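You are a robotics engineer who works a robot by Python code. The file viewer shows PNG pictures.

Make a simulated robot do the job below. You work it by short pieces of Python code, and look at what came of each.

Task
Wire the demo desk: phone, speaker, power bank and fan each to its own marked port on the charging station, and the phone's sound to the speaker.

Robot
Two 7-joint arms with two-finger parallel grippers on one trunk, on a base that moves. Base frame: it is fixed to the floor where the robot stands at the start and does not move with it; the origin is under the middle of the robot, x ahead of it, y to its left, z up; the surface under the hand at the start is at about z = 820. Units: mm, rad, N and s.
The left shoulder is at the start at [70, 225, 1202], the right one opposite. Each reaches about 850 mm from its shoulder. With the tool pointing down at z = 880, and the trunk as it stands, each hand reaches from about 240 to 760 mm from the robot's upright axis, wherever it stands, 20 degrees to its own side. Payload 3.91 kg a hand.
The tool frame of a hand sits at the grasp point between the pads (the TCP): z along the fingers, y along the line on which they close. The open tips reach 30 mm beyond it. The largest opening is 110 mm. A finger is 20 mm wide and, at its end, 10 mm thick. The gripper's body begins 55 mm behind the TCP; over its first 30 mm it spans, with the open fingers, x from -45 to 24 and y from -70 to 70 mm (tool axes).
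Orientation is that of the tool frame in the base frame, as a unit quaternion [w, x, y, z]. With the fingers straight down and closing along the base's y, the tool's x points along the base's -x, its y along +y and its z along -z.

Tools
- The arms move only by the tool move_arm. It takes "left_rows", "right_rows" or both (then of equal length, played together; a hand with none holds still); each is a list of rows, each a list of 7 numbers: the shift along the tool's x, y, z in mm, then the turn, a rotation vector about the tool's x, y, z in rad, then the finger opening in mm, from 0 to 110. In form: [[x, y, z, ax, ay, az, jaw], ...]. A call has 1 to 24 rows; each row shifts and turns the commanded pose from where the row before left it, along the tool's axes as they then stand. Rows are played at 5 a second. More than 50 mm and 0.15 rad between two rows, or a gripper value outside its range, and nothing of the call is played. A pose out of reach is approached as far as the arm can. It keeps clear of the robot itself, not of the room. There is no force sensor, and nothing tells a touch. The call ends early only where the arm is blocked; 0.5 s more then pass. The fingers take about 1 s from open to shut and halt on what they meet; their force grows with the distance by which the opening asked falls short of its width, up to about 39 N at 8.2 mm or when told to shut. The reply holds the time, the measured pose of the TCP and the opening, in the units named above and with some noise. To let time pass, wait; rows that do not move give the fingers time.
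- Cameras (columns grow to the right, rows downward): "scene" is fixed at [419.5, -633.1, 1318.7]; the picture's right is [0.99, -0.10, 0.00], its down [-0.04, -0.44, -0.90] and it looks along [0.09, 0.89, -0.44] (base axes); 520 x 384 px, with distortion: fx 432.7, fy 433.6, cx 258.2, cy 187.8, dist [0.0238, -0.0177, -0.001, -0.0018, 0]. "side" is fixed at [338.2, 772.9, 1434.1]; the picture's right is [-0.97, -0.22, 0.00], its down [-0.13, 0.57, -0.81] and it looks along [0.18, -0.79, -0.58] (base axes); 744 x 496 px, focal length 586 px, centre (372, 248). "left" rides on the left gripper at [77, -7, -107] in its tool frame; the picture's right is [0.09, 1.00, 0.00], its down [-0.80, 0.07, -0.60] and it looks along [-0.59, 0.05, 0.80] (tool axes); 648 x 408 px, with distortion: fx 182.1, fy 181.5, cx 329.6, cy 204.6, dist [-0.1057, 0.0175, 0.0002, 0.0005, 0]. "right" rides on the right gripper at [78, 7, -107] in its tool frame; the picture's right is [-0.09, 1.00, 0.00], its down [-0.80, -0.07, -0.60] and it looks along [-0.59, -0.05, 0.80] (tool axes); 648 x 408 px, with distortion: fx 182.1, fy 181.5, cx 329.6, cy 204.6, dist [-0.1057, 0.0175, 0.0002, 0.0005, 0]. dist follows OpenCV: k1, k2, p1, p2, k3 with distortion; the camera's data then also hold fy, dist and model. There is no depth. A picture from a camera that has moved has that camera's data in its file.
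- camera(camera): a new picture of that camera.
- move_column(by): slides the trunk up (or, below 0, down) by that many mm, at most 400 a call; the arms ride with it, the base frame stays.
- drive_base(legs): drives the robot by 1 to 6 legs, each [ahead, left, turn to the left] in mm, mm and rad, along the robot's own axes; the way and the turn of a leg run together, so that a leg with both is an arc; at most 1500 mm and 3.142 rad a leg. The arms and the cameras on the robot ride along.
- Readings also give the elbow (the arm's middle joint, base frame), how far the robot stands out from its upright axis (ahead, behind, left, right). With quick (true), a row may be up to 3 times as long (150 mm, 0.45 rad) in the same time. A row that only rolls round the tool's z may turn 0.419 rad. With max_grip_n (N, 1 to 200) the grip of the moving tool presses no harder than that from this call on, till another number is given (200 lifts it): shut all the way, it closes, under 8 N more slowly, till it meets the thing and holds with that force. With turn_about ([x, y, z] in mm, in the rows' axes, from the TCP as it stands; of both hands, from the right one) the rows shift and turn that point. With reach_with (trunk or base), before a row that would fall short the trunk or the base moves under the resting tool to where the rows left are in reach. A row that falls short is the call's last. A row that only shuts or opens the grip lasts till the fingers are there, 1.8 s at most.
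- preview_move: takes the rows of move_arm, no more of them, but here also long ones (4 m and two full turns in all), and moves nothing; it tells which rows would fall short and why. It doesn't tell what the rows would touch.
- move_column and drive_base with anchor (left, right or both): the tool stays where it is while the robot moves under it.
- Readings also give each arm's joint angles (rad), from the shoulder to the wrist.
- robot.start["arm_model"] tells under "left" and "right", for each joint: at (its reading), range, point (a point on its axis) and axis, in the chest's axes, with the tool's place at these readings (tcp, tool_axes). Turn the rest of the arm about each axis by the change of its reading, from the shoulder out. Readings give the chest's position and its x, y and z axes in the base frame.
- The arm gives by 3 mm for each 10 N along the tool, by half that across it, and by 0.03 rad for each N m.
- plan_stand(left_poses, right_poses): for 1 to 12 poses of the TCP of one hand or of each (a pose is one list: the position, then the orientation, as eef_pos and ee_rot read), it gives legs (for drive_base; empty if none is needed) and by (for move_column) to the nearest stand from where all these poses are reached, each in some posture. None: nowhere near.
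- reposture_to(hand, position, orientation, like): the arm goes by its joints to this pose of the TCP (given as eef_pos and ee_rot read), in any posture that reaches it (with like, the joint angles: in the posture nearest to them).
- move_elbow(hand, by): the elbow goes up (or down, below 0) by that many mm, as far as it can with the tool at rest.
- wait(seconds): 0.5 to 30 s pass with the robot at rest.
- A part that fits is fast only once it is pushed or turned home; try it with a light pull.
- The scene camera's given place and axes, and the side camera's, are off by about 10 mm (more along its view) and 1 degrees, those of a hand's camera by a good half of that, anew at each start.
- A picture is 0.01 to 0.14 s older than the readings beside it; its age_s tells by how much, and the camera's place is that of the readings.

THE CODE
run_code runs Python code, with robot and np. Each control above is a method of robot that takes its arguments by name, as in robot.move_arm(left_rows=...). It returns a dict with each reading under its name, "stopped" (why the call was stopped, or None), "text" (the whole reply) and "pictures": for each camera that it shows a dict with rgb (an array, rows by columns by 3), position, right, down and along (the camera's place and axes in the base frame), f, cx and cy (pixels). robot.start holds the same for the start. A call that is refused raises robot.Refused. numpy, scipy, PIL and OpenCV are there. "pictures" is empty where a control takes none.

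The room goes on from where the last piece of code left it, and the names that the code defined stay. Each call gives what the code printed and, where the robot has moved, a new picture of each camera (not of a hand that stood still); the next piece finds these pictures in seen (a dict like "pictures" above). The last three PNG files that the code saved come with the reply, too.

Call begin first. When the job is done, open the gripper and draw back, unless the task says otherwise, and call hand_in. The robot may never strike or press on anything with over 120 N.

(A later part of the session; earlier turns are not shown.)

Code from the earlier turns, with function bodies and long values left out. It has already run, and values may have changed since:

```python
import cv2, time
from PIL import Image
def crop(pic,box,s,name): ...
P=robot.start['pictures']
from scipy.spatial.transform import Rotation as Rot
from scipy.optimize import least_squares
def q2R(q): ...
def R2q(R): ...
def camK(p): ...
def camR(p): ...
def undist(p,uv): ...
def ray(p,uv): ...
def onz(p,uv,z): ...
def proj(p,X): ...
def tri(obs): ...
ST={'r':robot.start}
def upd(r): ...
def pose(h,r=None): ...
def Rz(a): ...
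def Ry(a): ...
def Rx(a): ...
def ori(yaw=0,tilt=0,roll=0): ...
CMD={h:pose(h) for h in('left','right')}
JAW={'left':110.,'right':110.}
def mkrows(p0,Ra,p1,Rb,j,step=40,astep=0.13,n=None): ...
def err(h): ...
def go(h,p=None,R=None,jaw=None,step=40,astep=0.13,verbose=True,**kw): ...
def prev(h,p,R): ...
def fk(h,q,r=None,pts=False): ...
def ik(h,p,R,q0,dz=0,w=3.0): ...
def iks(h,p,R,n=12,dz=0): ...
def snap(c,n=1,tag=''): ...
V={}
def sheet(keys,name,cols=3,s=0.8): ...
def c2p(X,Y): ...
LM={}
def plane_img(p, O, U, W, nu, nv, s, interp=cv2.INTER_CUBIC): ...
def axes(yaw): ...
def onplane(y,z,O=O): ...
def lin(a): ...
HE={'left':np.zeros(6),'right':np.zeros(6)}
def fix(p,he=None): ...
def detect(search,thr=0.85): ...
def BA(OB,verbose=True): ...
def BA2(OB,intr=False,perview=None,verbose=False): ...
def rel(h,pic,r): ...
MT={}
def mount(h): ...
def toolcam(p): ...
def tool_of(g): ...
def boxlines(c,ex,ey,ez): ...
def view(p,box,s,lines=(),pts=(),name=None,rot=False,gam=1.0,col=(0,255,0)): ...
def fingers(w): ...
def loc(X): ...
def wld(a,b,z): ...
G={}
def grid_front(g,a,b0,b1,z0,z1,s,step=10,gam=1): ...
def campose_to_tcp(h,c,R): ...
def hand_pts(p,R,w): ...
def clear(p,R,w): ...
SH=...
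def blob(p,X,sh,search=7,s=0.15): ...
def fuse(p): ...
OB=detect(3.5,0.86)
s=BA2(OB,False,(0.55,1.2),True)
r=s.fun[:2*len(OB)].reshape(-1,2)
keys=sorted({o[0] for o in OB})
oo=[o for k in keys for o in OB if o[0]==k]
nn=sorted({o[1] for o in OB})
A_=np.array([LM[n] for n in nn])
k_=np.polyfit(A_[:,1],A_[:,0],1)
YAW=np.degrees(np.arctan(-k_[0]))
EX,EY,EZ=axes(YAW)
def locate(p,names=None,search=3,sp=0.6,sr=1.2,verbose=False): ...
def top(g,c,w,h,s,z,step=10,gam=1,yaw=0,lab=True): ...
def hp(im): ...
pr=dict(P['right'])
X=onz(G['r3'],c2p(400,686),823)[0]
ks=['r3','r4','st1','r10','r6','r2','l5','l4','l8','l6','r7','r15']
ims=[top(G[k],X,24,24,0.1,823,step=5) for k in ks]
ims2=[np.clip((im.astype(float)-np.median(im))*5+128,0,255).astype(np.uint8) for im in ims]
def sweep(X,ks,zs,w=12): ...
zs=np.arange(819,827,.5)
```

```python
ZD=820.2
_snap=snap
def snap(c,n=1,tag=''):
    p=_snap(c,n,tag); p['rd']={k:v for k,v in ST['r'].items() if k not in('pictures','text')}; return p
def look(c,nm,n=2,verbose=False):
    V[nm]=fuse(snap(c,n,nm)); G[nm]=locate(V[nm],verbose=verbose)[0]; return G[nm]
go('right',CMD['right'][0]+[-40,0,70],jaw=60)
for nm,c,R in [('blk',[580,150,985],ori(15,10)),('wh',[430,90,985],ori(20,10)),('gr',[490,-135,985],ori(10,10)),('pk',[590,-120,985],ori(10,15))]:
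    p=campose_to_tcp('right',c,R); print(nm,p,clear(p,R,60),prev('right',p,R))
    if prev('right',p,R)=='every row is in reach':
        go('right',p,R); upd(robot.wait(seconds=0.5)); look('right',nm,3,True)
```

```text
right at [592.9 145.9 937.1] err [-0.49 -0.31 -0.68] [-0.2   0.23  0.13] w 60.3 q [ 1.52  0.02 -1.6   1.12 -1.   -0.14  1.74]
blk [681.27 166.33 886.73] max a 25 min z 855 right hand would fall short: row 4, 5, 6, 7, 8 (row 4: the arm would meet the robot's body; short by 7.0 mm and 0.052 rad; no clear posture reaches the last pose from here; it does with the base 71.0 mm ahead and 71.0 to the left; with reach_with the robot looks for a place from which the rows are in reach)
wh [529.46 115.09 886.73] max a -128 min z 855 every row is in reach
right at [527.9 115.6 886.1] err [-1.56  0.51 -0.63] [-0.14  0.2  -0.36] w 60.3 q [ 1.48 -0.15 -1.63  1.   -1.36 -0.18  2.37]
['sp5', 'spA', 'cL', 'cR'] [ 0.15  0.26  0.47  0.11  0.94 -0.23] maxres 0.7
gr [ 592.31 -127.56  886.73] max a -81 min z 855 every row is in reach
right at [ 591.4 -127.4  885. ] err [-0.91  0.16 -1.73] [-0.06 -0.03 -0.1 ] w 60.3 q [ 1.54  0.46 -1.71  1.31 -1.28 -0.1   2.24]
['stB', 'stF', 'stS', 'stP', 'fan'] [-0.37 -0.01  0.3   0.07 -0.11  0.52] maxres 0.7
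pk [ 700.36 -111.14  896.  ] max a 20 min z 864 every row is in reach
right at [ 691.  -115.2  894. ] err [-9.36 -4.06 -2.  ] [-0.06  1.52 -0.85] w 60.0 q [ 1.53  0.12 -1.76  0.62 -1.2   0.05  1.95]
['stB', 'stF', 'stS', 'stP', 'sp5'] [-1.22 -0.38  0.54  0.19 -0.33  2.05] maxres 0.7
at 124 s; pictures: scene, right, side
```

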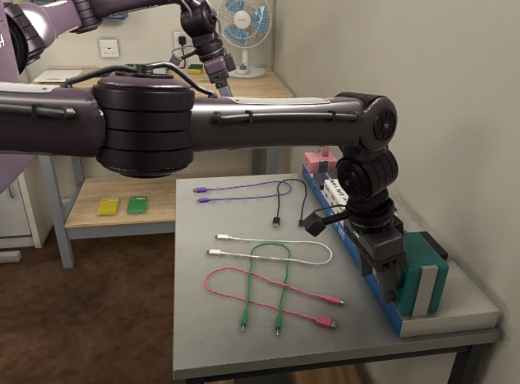

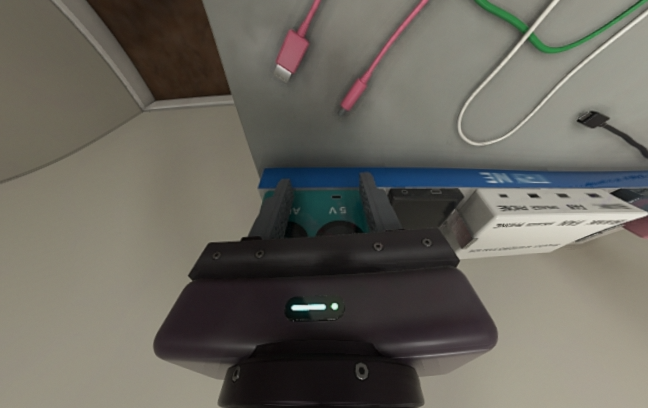

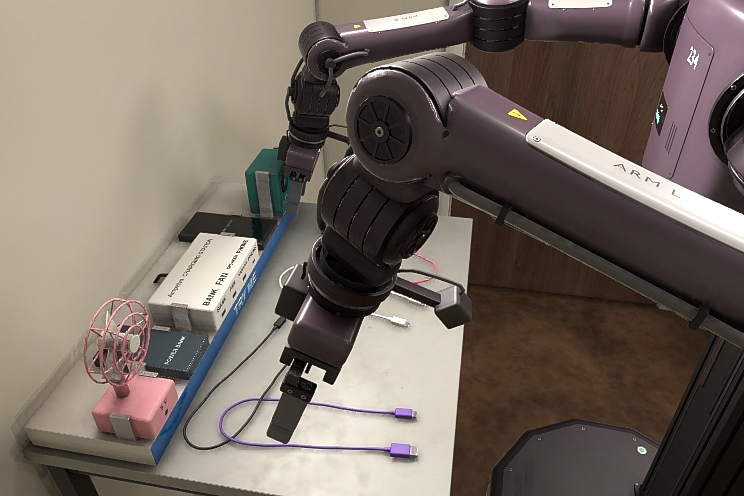

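```python
ims=[]
for k,c,z in [('blk',(572,172),828),('blk',(627,160),826),('wh',(450,116),826.5),('wh',(433,61),826.5),('gr',(530,-138),824),('gr',(476,-128),824),('pk',(630,-97),824.5),('pk',(603,-143),828)]:
    if k in G: ims.append(top(G[k],c,56,64,0.14,z,gam=.8))
while len(ims)<8: ims.append(ims[0]*0)
Image.fromarray(np.vstack([np.hstack(ims[:4]),np.hstack(ims[4:])])).save('a.png')
```

```text
at 124 s; pictures: a.png
```

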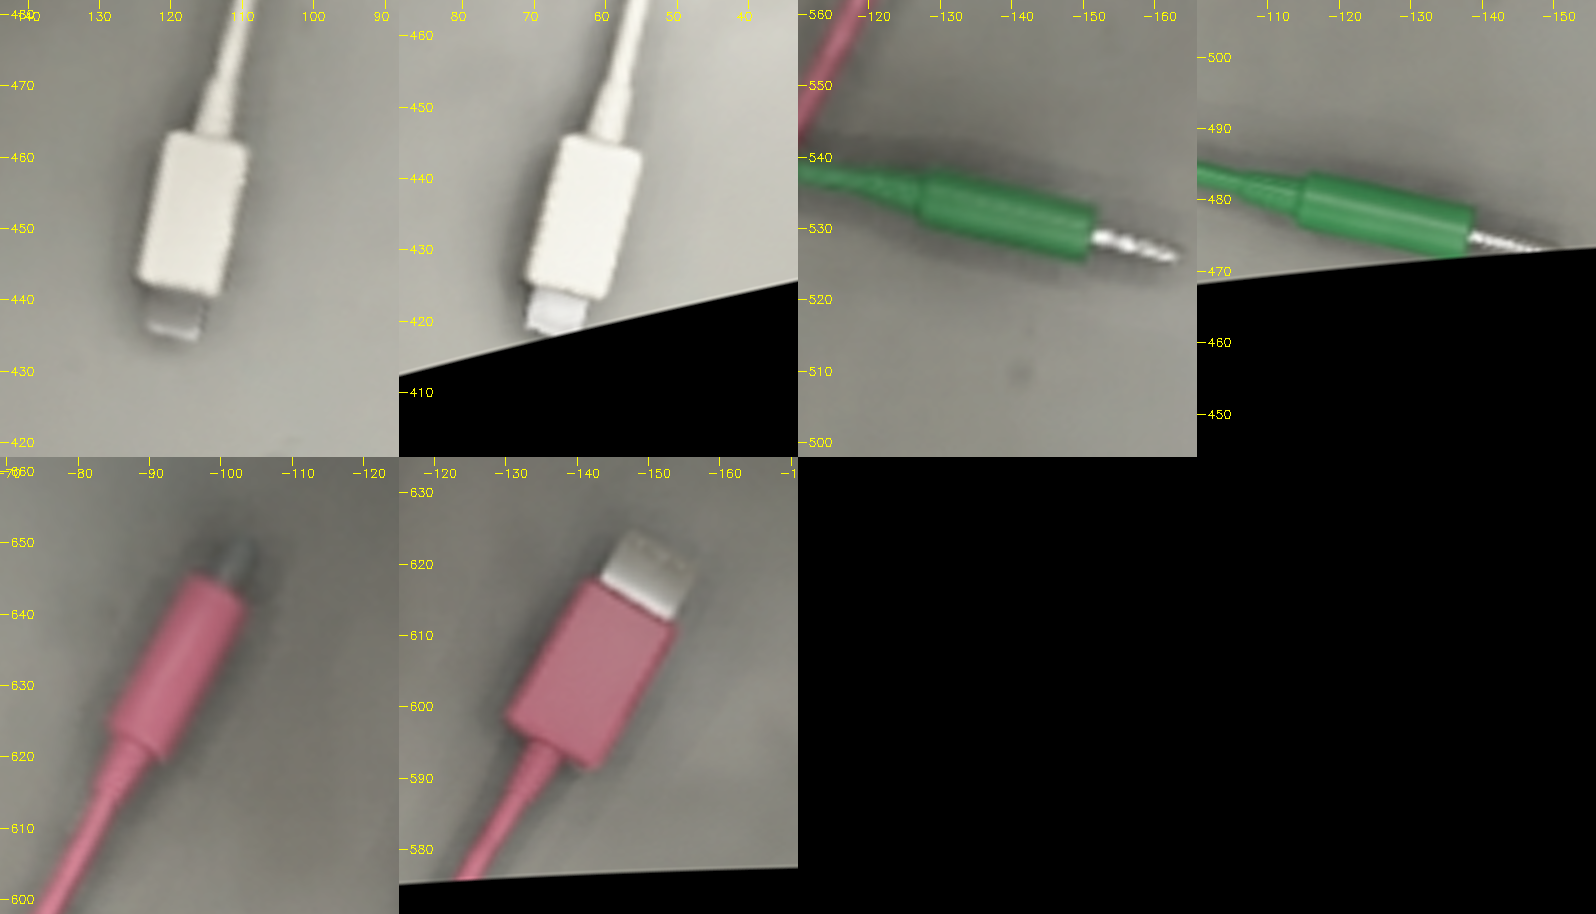

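```python
go('right',CMD['right'][0]+[-50,0,0],step=15)
go('right',[610,-110,925],ori(3,35))
# dense hand model and obstacle boxes in desk axes (a,b,z)
def _box(x0,x1,y0,y1,z0,z1,d=8):
    g=np.meshgrid(*[np.linspace(a,b,int(np.ceil((b-a)/d))+1) for a,b in((x0,x1),(y0,y1),(z0,z1))]);return np.array([v.ravel() for v in g]).T
_BODY=np.vstack([_box(-24,24,-62,62,-70,-55),_box(-26,26,-72,72,-108,-70),_box(-47,-24,-32,32,-118,-68),_box(-42,42,-42,42,-200,-108,14),_box(62,112,-22,28,-140,-98,12)])
def hand_cloud(p,R,w):
    F=np.vstack([_box(-10,10,w/2,w/2+10,0,30,5),_box(-11,11,w/2,w/2+17,-55,0,7)])
    return np.vstack([F,F*[1,-1,1],_BODY])@R.T+p
OBST={'riser':(0,170,-303,303,700,857),'station':(0,90,-70,112,857,898),'speaker':(0,62,-295,-196,857,946),'phone':(0,150,-170,-89,857,872),'bank':(0,130,134,204,857,876),'fanbase':(0,65,228,298,857,894),'cage':(8,70,213,313,894,1027),'wall':(165,900,-2000,2000,0,3000)}
def gap(p,R,w):
    L=loc(hand_cloud(np.array(p,float),R,w));o={}
    for k,(a0,a1,b0,b1,z0,z1) in OBST.items():
        d=np.maximum(np.array([a0,b0,z0])-L,L-np.array([a1,b1,z1]));o[k]=(np.linalg.norm(np.maximum(d,0),axis=1)+np.minimum(d.max(1),0)).min()
    o['desk']=L[:,2].min()-ZD;return o
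def handgap(h,p,R):
    from scipy.spatial import cKDTree
    oh='left' if h=='right' else 'right'
    return cKDTree(hand_cloud(*CMD[oh],JAW[oh])).query(hand_cloud(np.array(p,float),R,JAW[h]))[0].min()
_go=go
def go(h,p=None,R=None,jaw=None,margin=8,dmargin=8,**kw):
    p0,Ra=CMD[h];p=p0 if p is None else np.array(p,float);R=Ra if R is None else R
    rv=Rot.from_matrix(Ra.T@R).as_rotvec();n=int(max(1,np.linalg.norm(p-p0)/15,np.linalg.norm(rv)/0.15));w=max(JAW[h],jaw or 0)
    g0=gap(p0,Ra,w)
    for i in range(1,n+1):
        pi=p0+(p-p0)*i/n;Ri=Ra@Rot.from_rotvec(rv*i/n).as_matrix()
        for k,v in gap(pi,Ri,w).items():
            if v<(dmargin if k=='desk' else margin) and v<g0[k]-0.3: raise RuntimeError(f'too near {k}: {v:.1f} at {pi}')
        if handgap(h,pi,Ri)<15: raise RuntimeError('hands too near')
    if n>1:
        t=prev(h,p,R)
        if t!='every row is in reach': raise RuntimeError(t)
    return _go(h,p,R,jaw,**kw)
upd(robot.wait(seconds=1));g=look('right','chk',3,True)
for n in SH:
    b=blob(g,LM[n],SH[n],4)
    if b and b[1]>.9: print(n,loc(b[2])-loc(LM[n]))
g=locate(V['chk'],['stB','stF','stS','stP','phC','phJ'])[0]
for n in ['sp5','spA','cL','cR']:
    b=blob(g,LM[n],SH[n],4)
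    if b: print('vs station',n,loc(b[2])-loc(LM[n]))
s1=snap('side');Image.fromarray(np.hstack([view(x,(220,130,320,230),6) for x in(P['side'],s1)])).save('a.png')
```

```text
right at [ 650.3 -112.5  895.4] err [-0.06 -1.36 -0.6 ] [-0.14 -0.   -0.18] w 60.3 q [ 1.53  0.34 -1.68  1.07 -1.22 -0.12  2.12]
right at [ 608.9 -110.7  926. ] err [-1.1 -0.7  1. ] [-0.06  0.09  0.23] w 60.3 q [ 1.55  0.6  -1.71  1.65 -1.06 -0.53  2.47]
['stB', 'stF', 'stS', 'stP', 'sp5', 'spA', 'cL', 'cR'] [ 0.35  0.02  0.78  0.09  1.65 -0.01] maxres 1.1
stB [ 0.   -0.07 -0.05]
stF [-0.    0.06  0.01]
stS [ 0.   -0.1   0.08]
stP [0.   0.13 0.  ]
sp5 [-0.    0.04 -0.  ]
spA [ 0.   -0.11 -0.  ]
cL [ 0.    0.07 -0.1 ]
cR [ 0.   -0.05  0.06]
vs station sp5 [-0.   -0.56 -0.1 ]
vs station spA [ 0.   -0.9  -0.11]
vs station cL [-0.   -0.51 -0.01]
vs station cR [ 0.   -0.84  0.15]
at 128 s; pictures: scene, right, side, a.png
```

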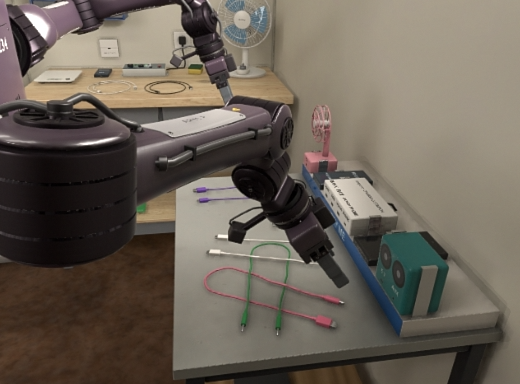

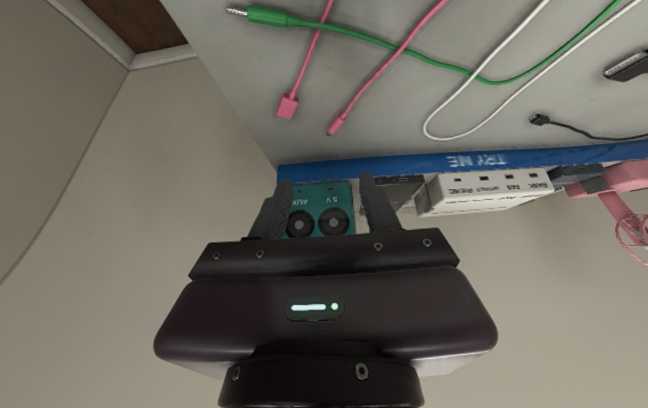

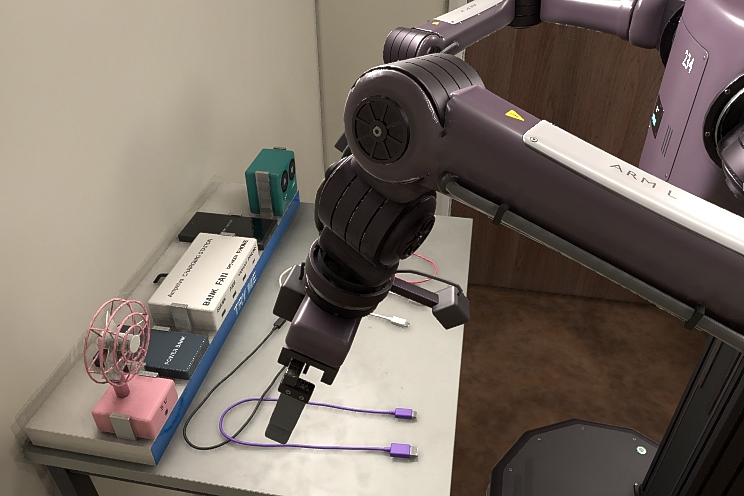

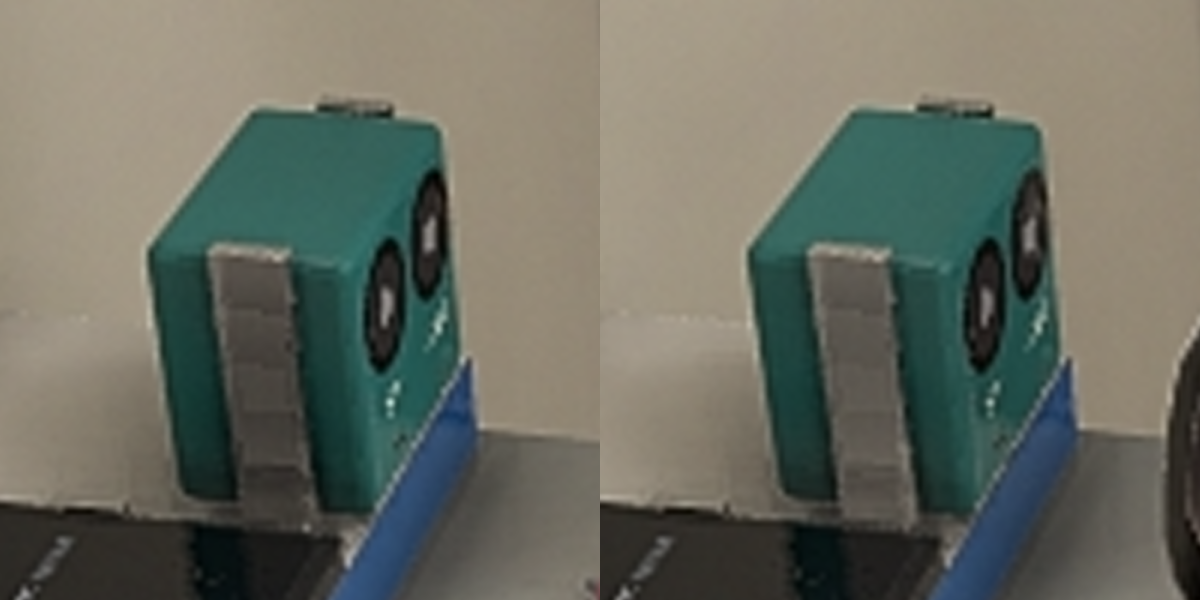

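```python
PL={'C':dict(L=21.5,W=11.7,H=6.5,l=6.7,w=8.3,h=2.5),'A':dict(L=22.5,W=15,H=8,l=11,w=12,h=4.5),'U':dict(L=17,W=10.5,H=6,l=5.5,w=6.9,h=1.9),'J':dict(L=24,W=8,H=8,l=14,w=3.5,h=3.5,rnd=1),'B':dict(L=23,W=9,H=9,l=9.5,w=5.5,h=5.5,rnd=1)}
def grasp_pose(F,yaw,kind,t,back=2.0,clr=0.3):
    # F: xy of the body's front face centre
    R=ori(yaw,t);d=axes(yaw)[0]
    c=np.array([F[0],F[1],0])-back*d;c[2]=ZD+clr+20*np.sin(np.radians(t))
    return c-R@np.array([-10,0,30.]),R
qn={'left':[1.7,.6,-1.9,1.3,-1.1,0,2.2],'right':[1.6,.3,-1.7,1.2,-1.2,0,2.2]}
for n in ['fan','bank','stB','stF','stS','stP','phC','phJ','sp5','spA']:
    s_=n+' '
    for h in('left','right'):
        for t in((20,) if n=='fan' else(10,15)):
            p,R=grasp_pose(LM[n],YAW,'C',t);p[2]+=LM[n][2]-ZD-3.3
            q,e,m=ik(h,p,R,qn[h]);s_+=f'| {h} t{t} e{e:.0f} m{m:.2f} q4 {q[3]:.2f} '
    print(s_,{k:round(v) for k,v in gap(p,R,15).items() if v<8})
for h,F,yaw,q7 in[('left',(424,65),-191,-1),('left',(442,119),-191,-1),('right',(424,65),169,-1),('left',(395,338),-177,-1),('left',(400,283),-177,-1),('left',(572,160),-100,.7),('right',(625,152),260,-2),('left',(529,-151),-100,1),('right',(529,-151),260,-2),('right',(476,-138),260,-2),('right',(615,-148),-27,3),('right',(643,-99),-27,3)]:
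    p,R=grasp_pose(F,yaw,'C',12);q0=list(qn[h]);q0[6]=q7;q,e,m=ik(h,p,R,q0);print(h,F,q,round(e,1),round(m,2))
print(ST['r']['trunk travel left (down, up)'])
```

```text
fan | left t20 e0 m0.37 q4 1.02 | right t20 e153 m0.00 q4 0.68  {'fanbase': 2}
bank | left t10 e0 m0.27 q4 0.80 | left t15 e0 m0.31 q4 0.97 | right t10 e115 m0.00 q4 0.56 | right t15 e105 m0.00 q4 0.59  {'bank': 2}
stB | left t10 e0 m0.25 q4 0.78 | left t15 e0 m0.28 q4 0.96 | right t10 e69 m0.00 q4 0.49 | right t15 e58 m0.00 q4 0.51  {'station': 2}
stF | left t10 e0 m0.24 q4 0.72 | left t15 e0 m0.27 q4 0.91 | right t10 e47 m0.00 q4 0.43 | right t15 e36 m0.00 q4 0.46  {'station': 2}
stS | left t10 e0 m0.23 q4 0.61 | left t15 e0 m0.25 q4 0.82 | right t10 e25 m0.00 q4 0.35 | right t15 e14 m0.00 q4 0.39  {'station': 2}
stP | left t10 e0 m0.27 q4 0.49 | left t15 e0 m0.22 q4 0.68 | right t10 e5 m0.00 q4 0.26 | right t15 e0 m0.04 q4 0.45  {'station': 2}
phC | left t10 e5 m0.00 q4 0.33 | left t15 e0 m0.10 q4 0.40 | right t10 e4 m0.00 q4 0.33 | right t15 e0 m0.14 q4 0.42  {'phone': 2}
phJ | left t10 e15 m0.00 q4 0.32 | left t15 e4 m0.00 q4 0.38 | right t10 e0 m0.08 q4 0.42 | right t15 e0 m0.27 q4 0.46  {'riser': 8, 'phone': 2}
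sp5 | left t10 e41 m0.00 q4 0.52 | left t15 e33 m0.00 q4 0.54 | right t10 e0 m0.31 q4 0.48 | right t15 e0 m0.26 q4 0.69  {'speaker': 2}
spA | left t10 e63 m0.00 q4 0.55 | left t15 e37 m0.00 q4 0.42 | right t10 e0 m0.28 q4 0.53 | right t15 e0 m0.28 q4 0.76  {'speaker': 2}
left (424, 65) [ 1.78  0.21 -2.16  1.56 -1.12  0.4  -0.44] 0.0 0.35
left (442, 119) [ 1.79  0.33 -2.19  1.56 -1.14  0.39 -0.58] 0.0 0.32
right (424, 65) [ 1.7  -0.07 -2.07  1.3  -1.1   0.46  0.02] 0.1 0.33
left (395, 338) [ 1.81  1.02 -2.2   1.72 -1.3   0.2  -0.86] 0.0 0.17
left (400, 283) [ 1.81  0.89 -2.19  1.77 -1.25  0.22 -0.7 ] 0.0 0.22
left (572, 160) [ 1.62  0.52 -1.99  1.21 -1.1   0.36  0.57] 0.0 0.37
right (625, 152) [ 1.08 -0.4  -0.58  0.45 -0.89 -1.3  -3.  ] 78.4 0.0
left (529, -151) [ 1.55 -0.24 -1.97  0.82 -1.09  0.37  0.98] 0.1 0.16
right (529, -151) [ 1.78  0.17 -2.25  1.33 -1.2   0.29 -1.85] 0.0 0.27
right (476, -138) [ 1.83  0.22 -2.24  1.57 -1.17  0.23 -1.67] 0.0 0.29
right (615, -148) [ 1.5   0.37 -1.77  1.19 -1.29 -0.18  2.87] 0.1 0.13
right (643, -99) [ 1.45  0.16 -1.67  0.89 -1.33 -0.22  2.77] 0.1 0.14
[-697.0, 243.0]
at 128 s; pictures: none, as the robot has not moved
```

```python
pl=dict(P['left']);pl['cam']='left'
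print('base front',[onz(fix(pl),(275,78),z)[0] for z in(200,300)],'shelf front',[onz(fix(pl),(285,113),z)[0] for z in(150,300,450)])
go('right',[520,-180,1000],ori(10,20))
r=upd(robot.drive_base(legs=[[55,0,0]]));print(r['text'])
def resync(h):
    # after the base or trunk moved: take the pose from the readings
    CMD[h]=pose(h)
resync('left');resync('right')
for n in ['fan','bank','stB','stF','stS','stP','phC','phJ','sp5','spA']:
    s_=n+' '
    for h in('left','right'):
        for t in((20,) if n=='fan' else(12,)):
            p,R=grasp_pose(LM[n],YAW,'C',t);p[2]+=LM[n][2]-ZD-3.3
            q,e,m=ik(h,p,R,qn[h]);s_+=f'| {h} t{t} e{e:.0f} m{m:.2f} q4 {q[3]:.2f} '
    print(s_)
```

```text
base front [array([259.26,  43.21, 200.  ]), array([256.22,  68.27, 300.  ])] shelf front [array([437.05,  80.04, 150.  ]), array([409.08, 111.08, 300.  ]), array([381.11, 142.11, 450.  ])]
right at [ 519.9 -181.7  999.5] err [-0.1 -1.7 -0.5] [ 0.04 -0.23 -0.21] w 60.3 q [ 1.8   0.87 -1.7   1.93 -1.34 -0.12  2.46]
t: 130.5
left_eef_pos: [537.1, 421.5, 1040.5]
left_ee_rot: [0.171, 0.002, 0.985, -0.003]
left_width: 110.0
left_joint angles: [2.108, 1.435, -1.864, 1.859, -1.457, -0.003, 1.988]
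left_elbow: [179.0, 519.8, 1229.8]
right_eef_pos: [573.3, -182.4, 999.9]
right_ee_rot: [0.172, -0.084, 0.981, 0.015]
right_width: 60.3
right_joint angles: [1.805, 0.866, -1.696, 1.929, -1.346, -0.112, 2.459]
right_elbow: [328.7, -437.8, 1250.0]
trunk travel left (down, up): [-700.0, 240.0]
robot x, y, heading: [56.9, 2.4, -0.003]
stands out: [545.0, 265.0, 586.0, 508.0]
chest position: [61.0, 1.2, 1204.5]
chest axes: [[1.0, -0.0001, -0.0043], [0.0001, 1.0, -0.0009], [0.0043, 0.0009, 1.0]]
fan | left t20 e0 m0.37 q4 1.36 | right t20 e134 m0.00 q4 0.77 
bank | left t12 e0 m0.29 q4 1.27 | right t12 e91 m0.00 q4 0.66 
stB | left t12 e0 m0.28 q4 1.26 | right t12 e44 m0.00 q4 0.60 
stF | left t12 e0 m0.27 q4 1.23 | right t12 e21 m0.00 q4 0.56 
stS | left t12 e0 m0.26 q4 1.17 | right t12 e0 m0.01 q4 0.57 
stP | left t12 e0 m0.24 q4 1.08 | right t12 e0 m0.04 q4 0.47 
phC | left t12 e0 m0.19 q4 0.78 | right t12 e0 m0.22 q4 0.82 
phJ | left t12 e0 m0.16 q4 0.57 | right t12 e0 m0.24 q4 0.93 
sp5 | left t12 e14 m0.00 q4 0.57 | right t12 e0 m0.27 q4 1.08 
spA | left t12 e20 m0.00 q4 0.52 | right t12 e0 m0.28 q4 1.12
at 131 s; pictures: scene, right, left, side
```

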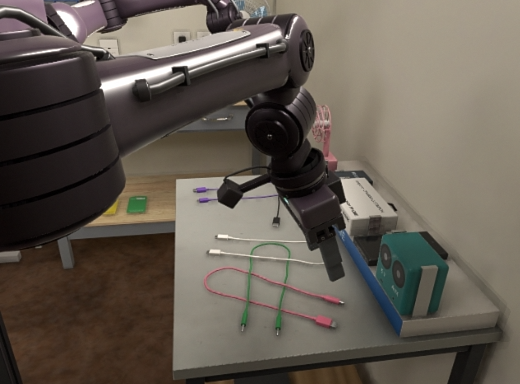

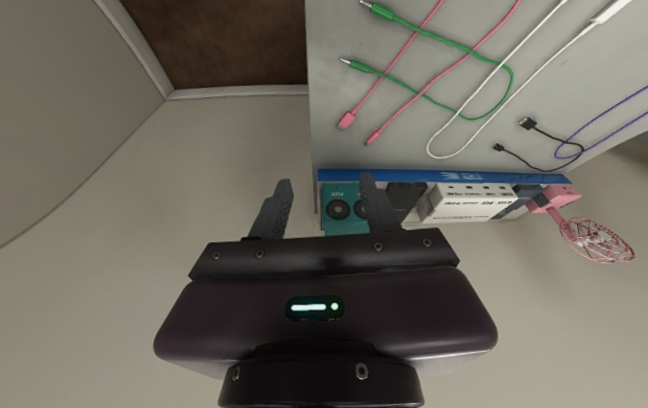

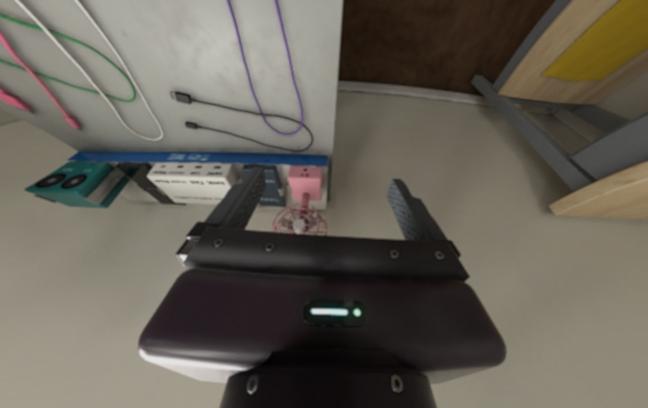

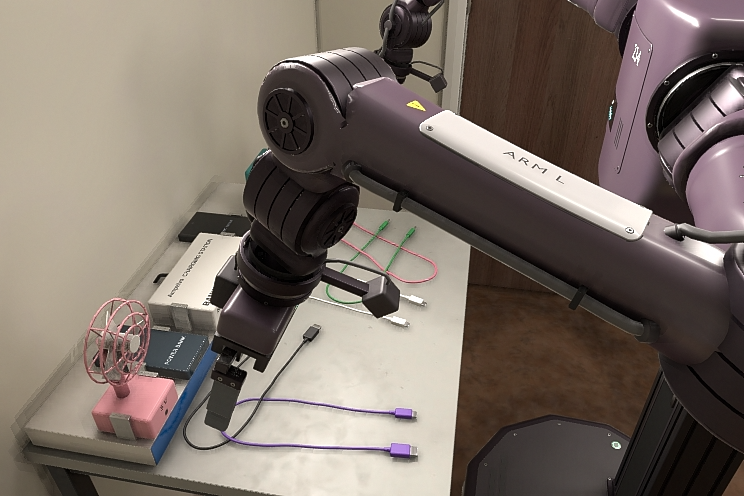

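```python
def prism(x0,x1,w,h,rnd,lab,w1=None,cr=0.0):
    if rnd:
        a=np.arange(16)*np.pi/8;sec=np.c_[np.cos(a)*w/2,np.sin(a)*h/2]*1.01;ln=[lab+str(i//2) for i in range(16)]
    else:
        c=max(cr,1e-3);sec=np.array([[w/2,-h/2+c],[w/2,h/2-c],[w/2-c,h/2],[-w/2+c,h/2],[-w/2,h/2-c],[-w/2,-h/2+c],[-w/2+c,-h/2],[w/2-c,-h/2]]);ln=[lab+x for x in 'LLTRRRBL']
    k=1 if w1 is None else w1/w
    A=np.c_[np.full(len(sec),x0),sec*k];B=np.c_[np.full(len(sec),x1),sec];n=len(sec)
    F=[(np.array([A[i],A[(i+1)%n],B[(i+1)%n],B[i]]),ln[i]) for i in range(n)]+[(A,lab+'k'),(B,lab+'f')]
    return np.r_[A,B].mean(0),F
def plug_parts(d):
    rn=d.get('rnd',0)
    return [prism(-d['L']-9,-d['L'],5.2,5.2,1,'r',3.4),prism(-d['L'],0,d['W'],d['H'],rn,'b',cr=0.5),prism(0,d['l'],d['w'],d['h'],rn,'m',cr=0.3)]
def plug_lines(F,Rp,d):
    return boxlines(F+Rp@[-d['L']/2,0,0],Rp[:,0]*d['L']/2,Rp[:,1]*d['W']/2,Rp[:,2]*d['H']/2)+[(a,b,(255,255,0)) for a,b in boxlines(F+Rp@[d['l']/2,0,0],Rp[:,0]*d['l']/2,Rp[:,1]*d['w']/2,Rp[:,2]*d['h']/2)]
SS=6
def render(g,box,F,Rp,d):
    x0,y0,x1,y1=box;W,H=x1-x0,y1-y0;im=np.zeros((H*SS,W*SS),np.uint8);labs={}
    cam=(g['position']-F)@Rp
    parts=plug_parts(d);order=[0,1,2] if cam[0]>0 else([2,1,0] if cam[0]<-d['L'] else[0,2,1])
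    for i in order:
        c,faces=parts[i];allv=proj(g,np.vstack([f[0] for f in faces])@Rp.T+F);j=0
        for v,l in faces:
            uv=allv[j:j+len(v)];j+=len(v)
            n=np.cross(v[1]-v[0],v[len(v)//2+(len(v)>4)]-v[0]);m=v.mean(0)
            if n@(m-c)<0:n=-n
            if n@(cam-m)<=0: continue
            if l[0]=='r': l='r'
            k=labs.setdefault(l,len(labs)+1)
            cv2.fillConvexPoly(im,np.round(((uv-[x0,y0]+.5)*SS-.5)*16).astype(np.int32),k,cv2.LINE_8,4)
    sig={'left':0.85,'right':0.45}.get(g['cam'],0.4)
    return [cv2.GaussianBlur(cv2.resize((im==k).astype(np.float32),(W,H),interpolation=cv2.INTER_AREA),(0,0),sig) for k in labs.values()]
def fitplug(gs,F0,R0p,d0,free,dims=(),masks=None,pad=3,prior=None,verbose=True):
    # free: list of 6-vectors (shift in mm, turn in deg, in plug axes)
    free=np.array(free,float).reshape(-1,6);data=[]
    for gi,g in enumerate(gs):
        uv=proj(g,np.array([x for l in plug_lines(F0,R0p,d0) for x in l[:2]]));lo=np.maximum(np.floor(uv.min(0)).astype(int)-pad-3,0);hi=np.minimum(np.ceil(uv.max(0)).astype(int)+pad+4,g['rgb'].shape[1::-1])
        box=(lo[0],lo[1],hi[0],hi[1]);m=np.zeros((hi[1]-lo[1],hi[0]-lo[0]),np.uint8);cv2.fillConvexPoly(m,cv2.convexHull(np.round(uv-lo).astype(np.int32)),1)
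        m=cv2.dilate(m,cv2.getStructuringElement(cv2.MORPH_ELLIPSE,(2*pad+1,2*pad+1)))>0
        if masks and masks[gi] is not None: m&=~masks[gi][lo[1]:hi[1],lo[0]:hi[0]]
        yy,xx=np.nonzero(m);data.append((g,box,m,g['rgb'][lo[1]:hi[1],lo[0]:hi[0]][m].astype(np.float64),(xx-xx.mean())/20,(yy-yy.mean())/20))
    def un(x):
        v=x[:len(free)]@free;d=dict(d0)
        for k,a in zip(dims,x[len(free):]):
            d[k]+=a
            if d.get('rnd') and k=='W': d['H']=d['W']
        F=F0+R0p@v[:3]
        if 'H' in dims or('W' in dims and d.get('rnd')): F=F+[0,0,(d['H']-d0['H'])/2]
        return F,R0p@Rot.from_rotvec(np.radians(v[3:])).as_matrix(),d
    def res(x):
        F,Rp,d=un(x);r=[]
        for g,box,m,I,xx,yy in data:
            Ls=[l[m] for l in render(g,box,F,Rp,d)];bg=1-np.sum(Ls,0)
            A=np.array(Ls+[bg,bg*xx,bg*yy]).T;c=np.linalg.solve(A.T@A+1e-3*np.eye(A.shape[1]),A.T@I);r.append((A@c-I).ravel()/10)
        return np.concatenate(r+[x/(np.array(prior) if prior is not None else 5)])
    x=np.zeros(len(free)+len(dims));st=np.r_[[0.25 if np.abs(f[:3]).sum() else 1.0 for f in free],[0.3]*len(dims)];r=res(x)
    for it in range(14):
        J=np.array([(res(x+e*st)-res(x-e*st))/(2*s) for e,s in zip(np.eye(len(x)),st)]).T;w=1/np.sqrt(1+r*r/4)
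        dx=-np.linalg.solve(J.T@(J*w[:,None]),J.T@(r*w));ok=False
        for k in(2,1,.5,.2):
            r2=res(x+k*dx)
            if np.sqrt(1+r2*r2/4).sum()<np.sqrt(1+r*r/4).sum(): x=x+k*dx;r=r2;ok=True;break
        if not ok or np.abs(dx/st).max()<0.04: break
    F,Rp,d=un(x)
    if verbose: print('fit',F,'ypr',Rot.from_matrix(Rp).as_euler('ZYX',degrees=True),'dx',x,{k:round(d[k],2) for k in dims},'rms',round(10*np.sqrt((r*r).mean()),1))
    return F,Rp,d
I6=np.eye(6);FLAT=I6[[0,1,5]]
def pview(g,F,Rp,d,size=400,extra=(),gam=.8,both=True,pts=(),k=1.0):
    uv=proj(g,np.array([x for l in plug_lines(F,Rp,d) for x in l[:2]]));c=(uv.min(0)+uv.max(0))/2;r=max((uv.max(0)-uv.min(0)).max()*.75,18)*k
    box=(c[0]-r,c[1]-r,c[0]+r,c[1]+r);s=size/(2*r)*1.0001;rot=g['cam'] in HE
    a=view(g,box,s,plug_lines(F,Rp,d)+list(extra),pts,rot=rot,gam=gam)[:size,:size]
    return np.vstack([view(g,box,s,rot=rot,gam=gam)[:size,:size],a]) if both else a
def save(ims,name='a.png'): Image.fromarray(np.hstack(ims)).save(name)
t0=time.time()
gs=[G['wh'],G['r14'],G['r11']]
W2=fitplug(gs[:2],np.array([424.3,65.7,ZD+3.25]),Rz(166),PL['C'],FLAT,dims=['L','W','H','l'])
W1=fitplug(gs,np.array([441.5,119.1,ZD+3.25]),Rz(168),PL['C'],FLAT,dims=['L','W','H','l'])
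print(time.time()-t0)
save([pview(g,*W2,size=320) for g in gs[:2]]+[pview(g,*W1,size=320) for g in gs])
```

```text
fit [424.87  65.33 823.19] ypr [165.5   0.    0. ] dx [-0.64  0.22 -0.5  -0.73  0.75 -0.52  0.34] {'L': np.float64(20.77), 'W': np.float64(12.45), 'H': np.float64(5.98), 'l': np.float64(7.04)} rms 11.6
fit [441.59 118.91 823.53] ypr [168.56   0.     0.  ] dx [-0.13  0.17  0.56 -0.16  1.04  0.16 -0.32] {'L': np.float64(21.34), 'W': np.float64(12.74), 'H': np.float64(6.66), 'l': np.float64(6.38)} rms 13.0
2.8140368461608887
at 131 s; pictures: a.png
```

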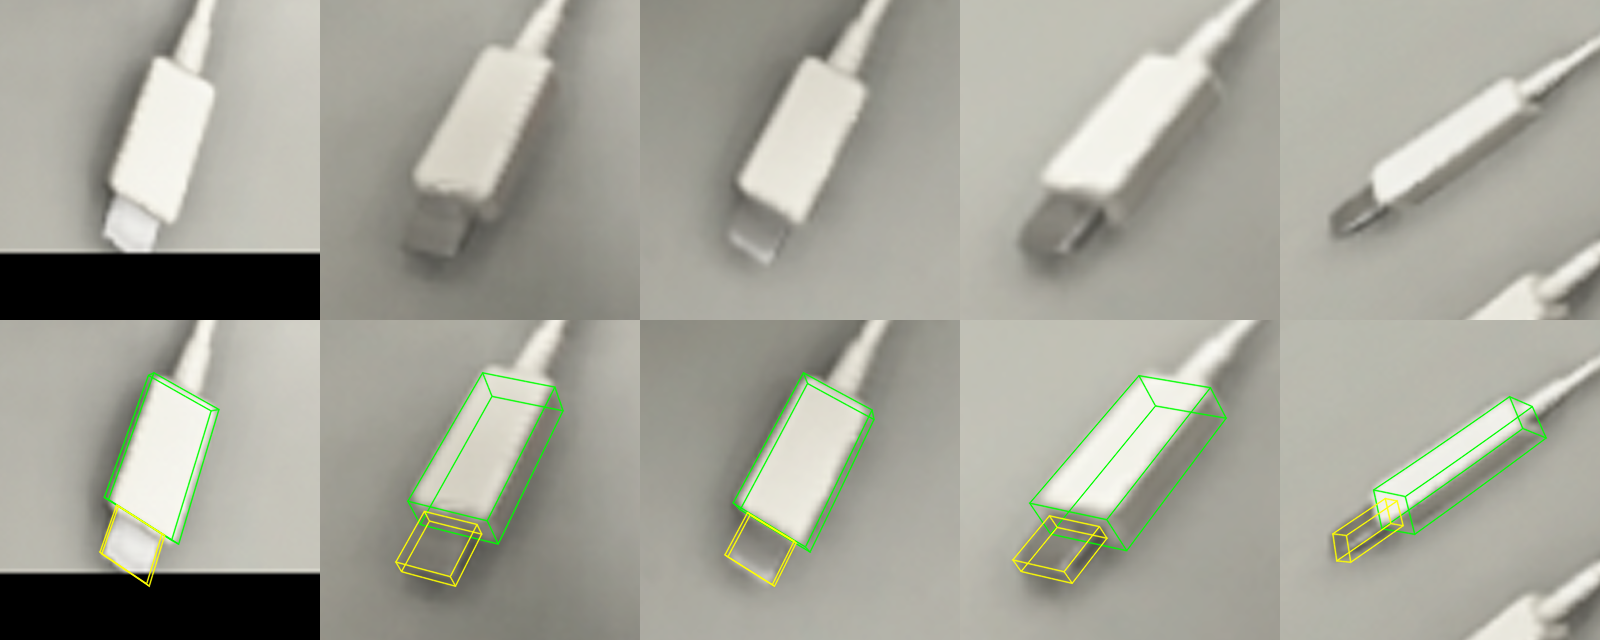

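```python
PL['C'].update(L=21,W=12,H=6.5,l=6.7)
D=['L','W','H','l']
ga=[G[k] for k in('pk','r8','r2','chk','r15')]
pA=fitplug(ga,np.array([615,-147.5,ZD+4]),Rz(-27),PL['A'],FLAT,dims=D)
pB=fitplug(ga,np.array([643,-99.5,ZD+4.5]),Rz(-27),PL['B'],FLAT,dims=['L','W','l'])
gb=[G[k] for k in('r3','r4','st1','r10','r8')]
bA=fitplug(gb[:4],np.array([573,162,ZD+4]),Rz(-100),PL['A'],FLAT,dims=D)
bU=fitplug(gb,np.array([625,151,ZD+3]),Rz(-100),PL['U'],FLAT,dims=D)
gg=[G[k] for k in('gr','r15','chk','r9')]
g1=fitplug(gg,np.array([529,-151,ZD+4]),Rz(-101),PL['J'],FLAT,dims=['L','W','l'])
save([pview(g,*pA,size=260) for g in ga[:3]]+[pview(g,*pB,size=260) for g in ga[:3]],'a.png')
save([pview(g,*bA,size=260,gam=.6) for g in gb[:3]]+[pview(g,*bU,size=260,gam=.6) for g in (gb[0],gb[1],gb[4])],'b.png')
save([pview(g,*g1,size=260) for g in gg],'c.png')
```

```text
fit [ 614.96 -147.89  823.69] ypr [-29.34   0.     0.  ] dx [ 0.14 -0.36 -2.34  0.41 -0.14 -1.02 -5.62] {'L': np.float64(22.91), 'W': np.float64(14.86), 'H': np.float64(6.98), 'l': np.float64(5.38)} rms 9.7
fit [642.28 -99.58 824.88] ypr [-28.58   0.     0.  ] dx [-0.61 -0.4  -1.58  0.24  0.37 -2.  ] {'L': np.float64(23.24), 'W': np.float64(9.37), 'l': np.float64(7.5)} rms 7.5
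fit [572.01 161.89 822.77] ypr [-104.09    0.      0.  ] dx [ 0.28 -0.96 -4.09  2.49  0.88 -2.85 -2.02] {'L': np.float64(24.99), 'W': np.float64(15.88), 'H': np.float64(5.15), 'l': np.float64(8.98)} rms 15.1
fit [626.26 150.07 823.62] ypr [-102.58    0.      0.  ] dx [ 0.7   1.4  -2.58  2.88 -0.63  0.85  0.59] {'L': np.float64(19.88), 'W': np.float64(9.87), 'H': np.float64(6.85), 'l': np.float64(6.09)} rms 9.5
fit [ 529.32 -150.4   824.44] ypr [-103.73    0.      0.  ] dx [-0.65  0.2  -2.73 -0.65  0.48 -2.41] {'L': np.float64(23.35), 'W': np.float64(8.48), 'l': np.float64(11.59)} rms 11.8
at 131 s; pictures: a.png, b.png, c.png
```

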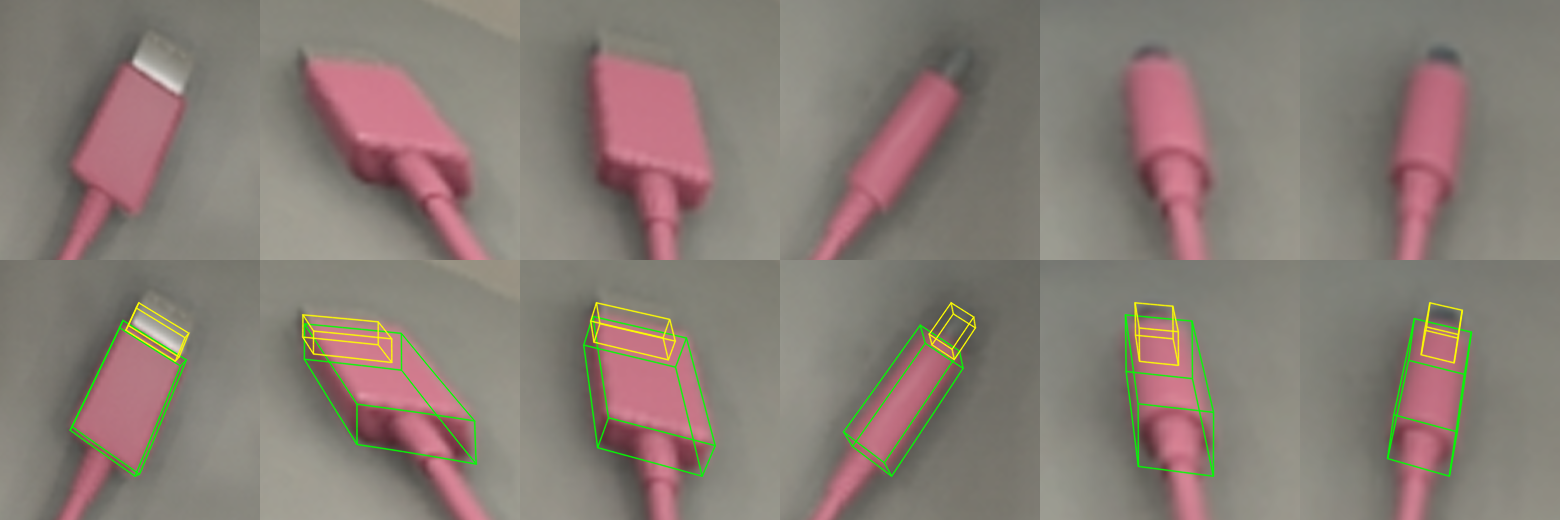

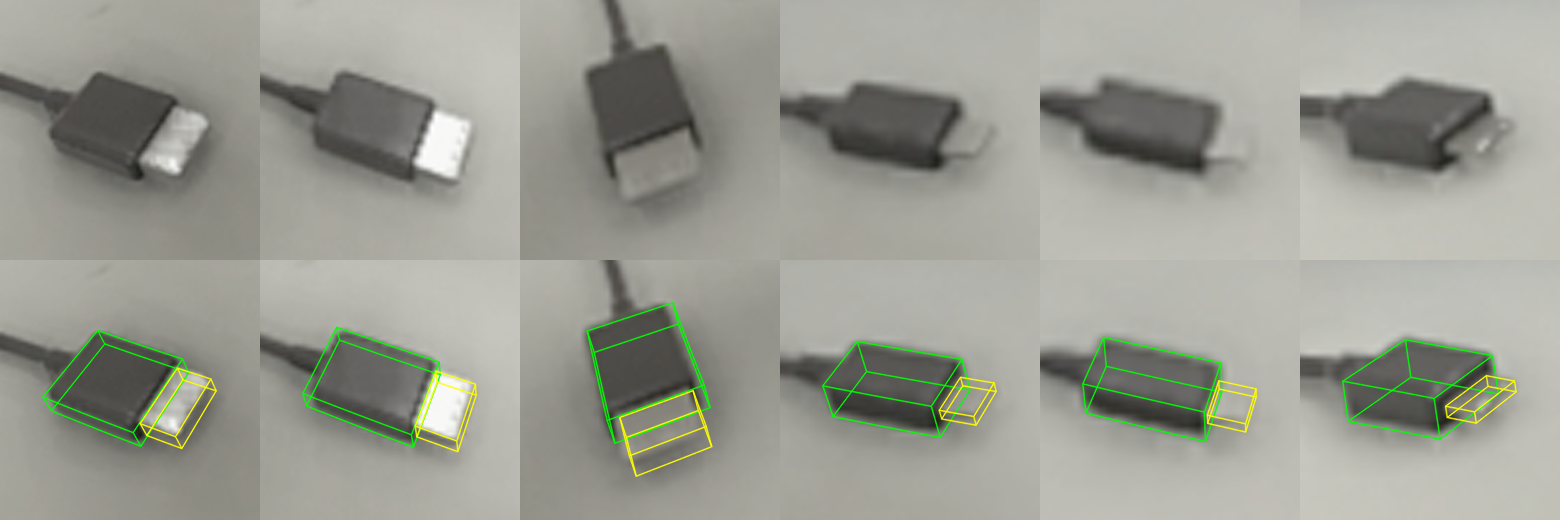

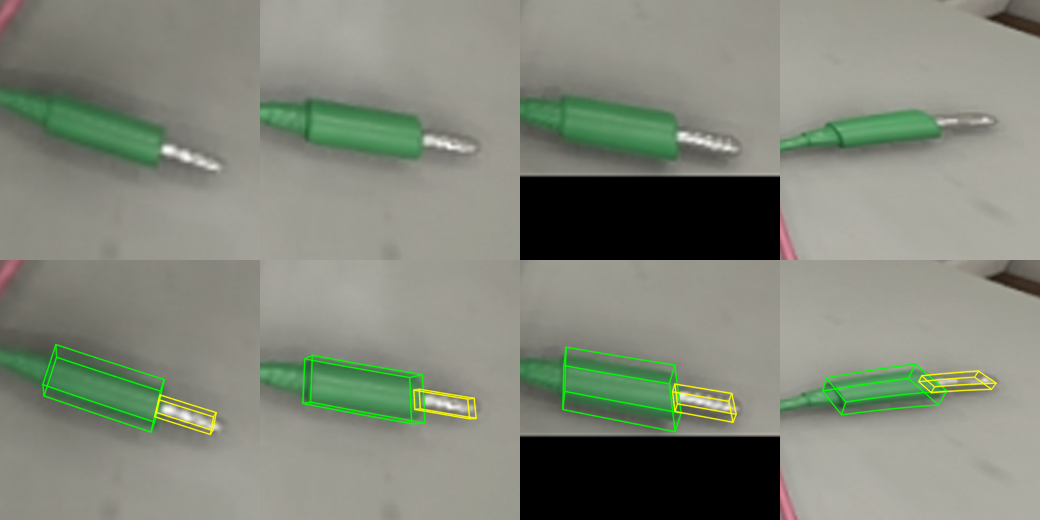

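```python
PL['A'].update(L=22.7,W=15,H=7.5,l=9.3);PL['U'].update(L=19,W=10,H=6.5,l=5.7);PL['J'].update(L=23.5,W=8.2,H=8.2,l=13.5);PL['B'].update(L=23,W=9.2,H=9.2,l=8.5)
def yaw_of(Rp): return np.degrees(np.arctan2(Rp[1,0],Rp[0,0]))
def est(h,nm='tmp',n=1,verbose=False):
    g=look(h,nm,n,verbose); return (*tool_of(g),g)
def rdiff(Ra,Rb): return np.degrees(Rot.from_matrix(Ra@Rb.T).as_rotvec())
go('right',[560,-230,1000],ori(10,20),jaw=10)
go('left',[520,330,980],ori(-20,15),jaw=32)
go('left',[500,200,950],ori(-110,12))
TG=grasp_pose(W2[0],yaw_of(W2[1]),'C',12)
go('left',TG[0]+[0,0,60],TG[1]);go('left',TG[0]+[0,0,22],step=20);upd(robot.wait(seconds=.5))
p,R,g=est('left','w2a',2);print(p-TG[0],rdiff(R,TG[1]))
f=fitplug([g],W2[0],W2[1],PL['C'],FLAT)
def finger_lines(p,R,w): return [(p+R@a,p+R@b,(0,160,255)) for a,b in fingers(w)]
save([pview(g,*f,size=500,extra=finger_lines(p,R,32),k=2)])
```

```text
right at [ 561.8 -229.1 1000.8] err [1.8 0.9 0.8] [-0.13  0.23 -0.12] w 9.8 q [ 1.87  1.02 -1.76  1.99 -1.32 -0.08  2.37]
left at [519.5 329.7 979.2] err [-0.5 -0.3 -0.8] [ 0.04 -0.18  0.02] w 32.2 q [ 1.96  1.33 -1.89  2.01 -1.33  0.01  1.9 ]
left at [499.8 201.  950.5] err [-0.2  1.   0.5] [-0.06 -0.13 -0.05] w 32.2 q [ 1.92  0.93 -1.99  1.92 -1.25  0.32  0.64]
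left at [442.9  59.7 910.6] err [ 0.59 -1.12 -1.32] [ 0.16 -0.45  0.04] w 32.2 q [ 1.9   0.31 -2.05  1.86 -1.2   0.39 -0.32]
left at [442.1  60.5 873.4] err [-0.21 -0.32 -0.52] [ 0.19 -0.22  0.04] w 32.2 q [ 1.83  0.28 -2.1   1.82 -1.14  0.32 -0.33]
[-0.53  0.91 21.46] [ 0.13 -0.34  0.11]
fit [424.58  65.54 823.19] ypr [164.91   0.     0.  ] dx [ 0.33 -0.13 -0.59] {} rms 11.9
at 141 s; pictures: scene, right, left, side, a.png
```

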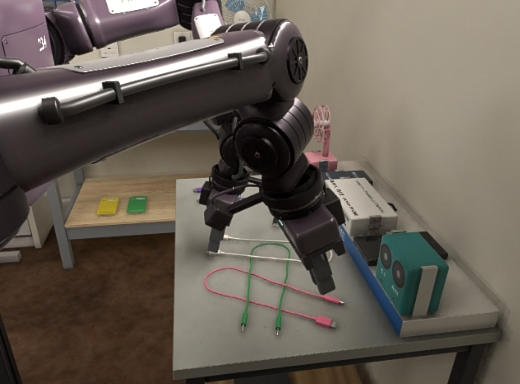

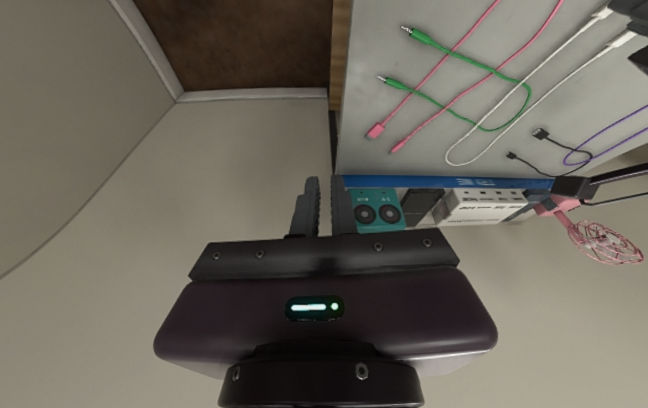

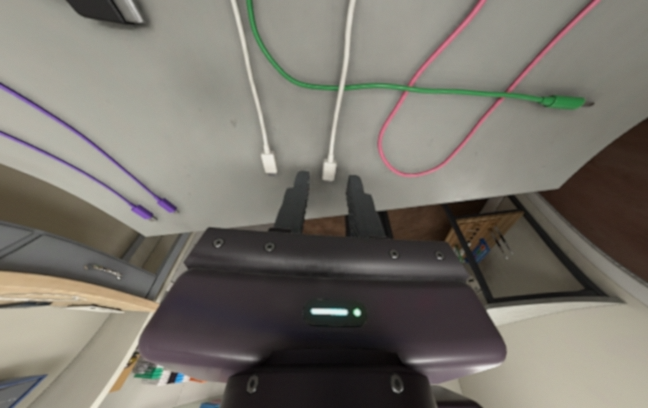

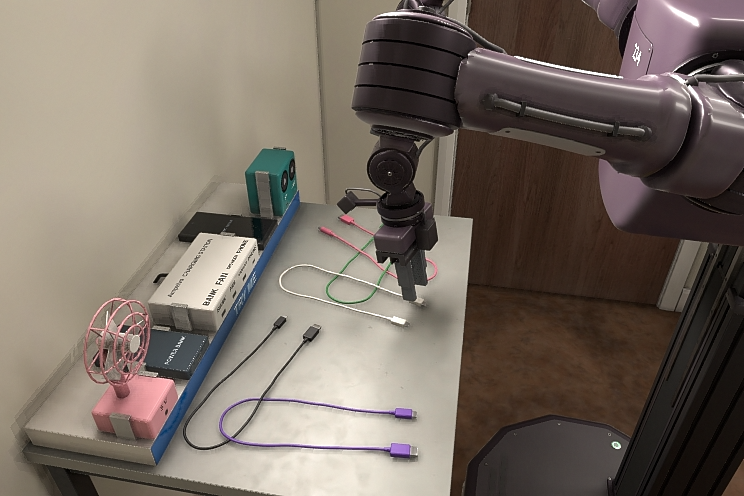

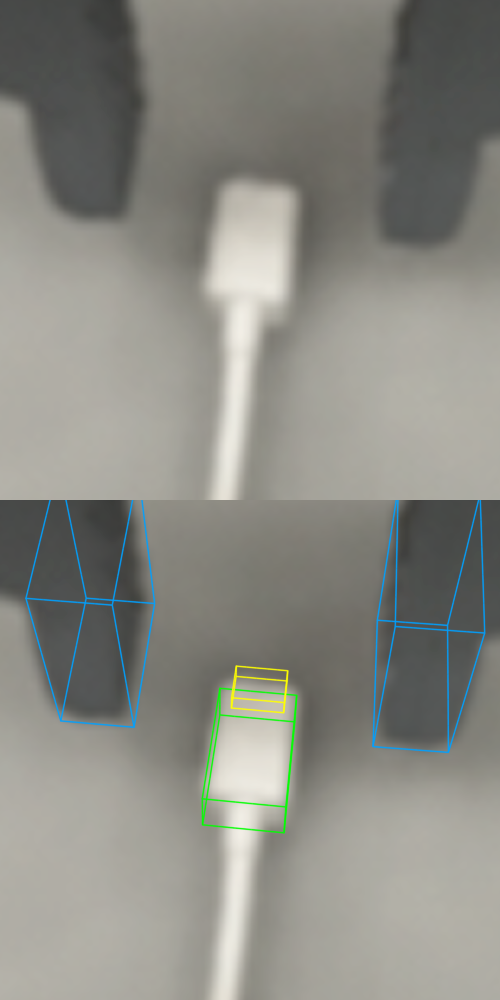

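```python
OFF={'left':np.array([-0.4,0.4,-0.5]),'right':np.zeros(3)}
go('left',TG[0]-OFF['left']+[0,0,4],step=6,dmargin=-2);upd(robot.wait(seconds=.5))
p,R,g=est('left','w2b',2);print(p-TG[0],rdiff(R,TG[1]));f=fitplug([g],W2[0],W2[1],PL['C'],FLAT);ims=[pview(g,*f,size=400,extra=finger_lines(p,R,32),k=2)]
go('left',TG[0]-OFF['left']+[0,0,0],step=2,dmargin=-2);upd(robot.wait(seconds=.5))
p,R,g=est('left','w2c',2);print(p-TG[0],rdiff(R,TG[1]));f=fitplug([g],W2[0],W2[1],PL['C'],FLAT);ims+=[pview(g,*f,size=400,extra=finger_lines(p,R,32),k=2)]
print('plug in tool',(f[0]-p)@R,'wanted',(W2[0]-TG[0])@TG[1])
for k in('w2a','w2b','w2c'): print(fk('left',V[k]['rd']['left_joint angles'],V[k]['rd'])[0]-TG[0])
save(ims)
```

```text
left at [443.2  61.1 856.3] err [ 0.49  0.68 -0.12] [ 0.08 -0.21  0.17] w 32.2 q [ 1.79  0.27 -2.12  1.8  -1.12  0.29 -0.34]
[0.61 1.02 4.67] [ 0.1  -0.34  0.03]
fit [424.55  65.43 823.19] ypr [165.6   0.    0. ] dx [ 0.33 -0.01  0.1 ] {} rms 13.2
left at [442.   60.3 852.4] err [-0.71 -0.12 -0.02] [ 0.05 -0.32 -0.06] w 32.2 q [ 1.78  0.27 -2.13  1.79 -1.11  0.28 -0.35]
[-0.19  0.56  0.08] [ 0.05 -0.39 -0.04]
fit [423.03  65.58 823.19] ypr [166.29   0.     0.  ] dx [1.84 0.23 0.79] {} rms 10.0
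plug in tool [-13.32   0.81  32.16] wanted [-11.65   0.    31.85]
[-3.56 -1.03 22.71]
[-2.54 -0.78  6.2 ]
[-2.01 -1.99  1.77]
at 143 s; pictures: scene, left, side, a.png
```

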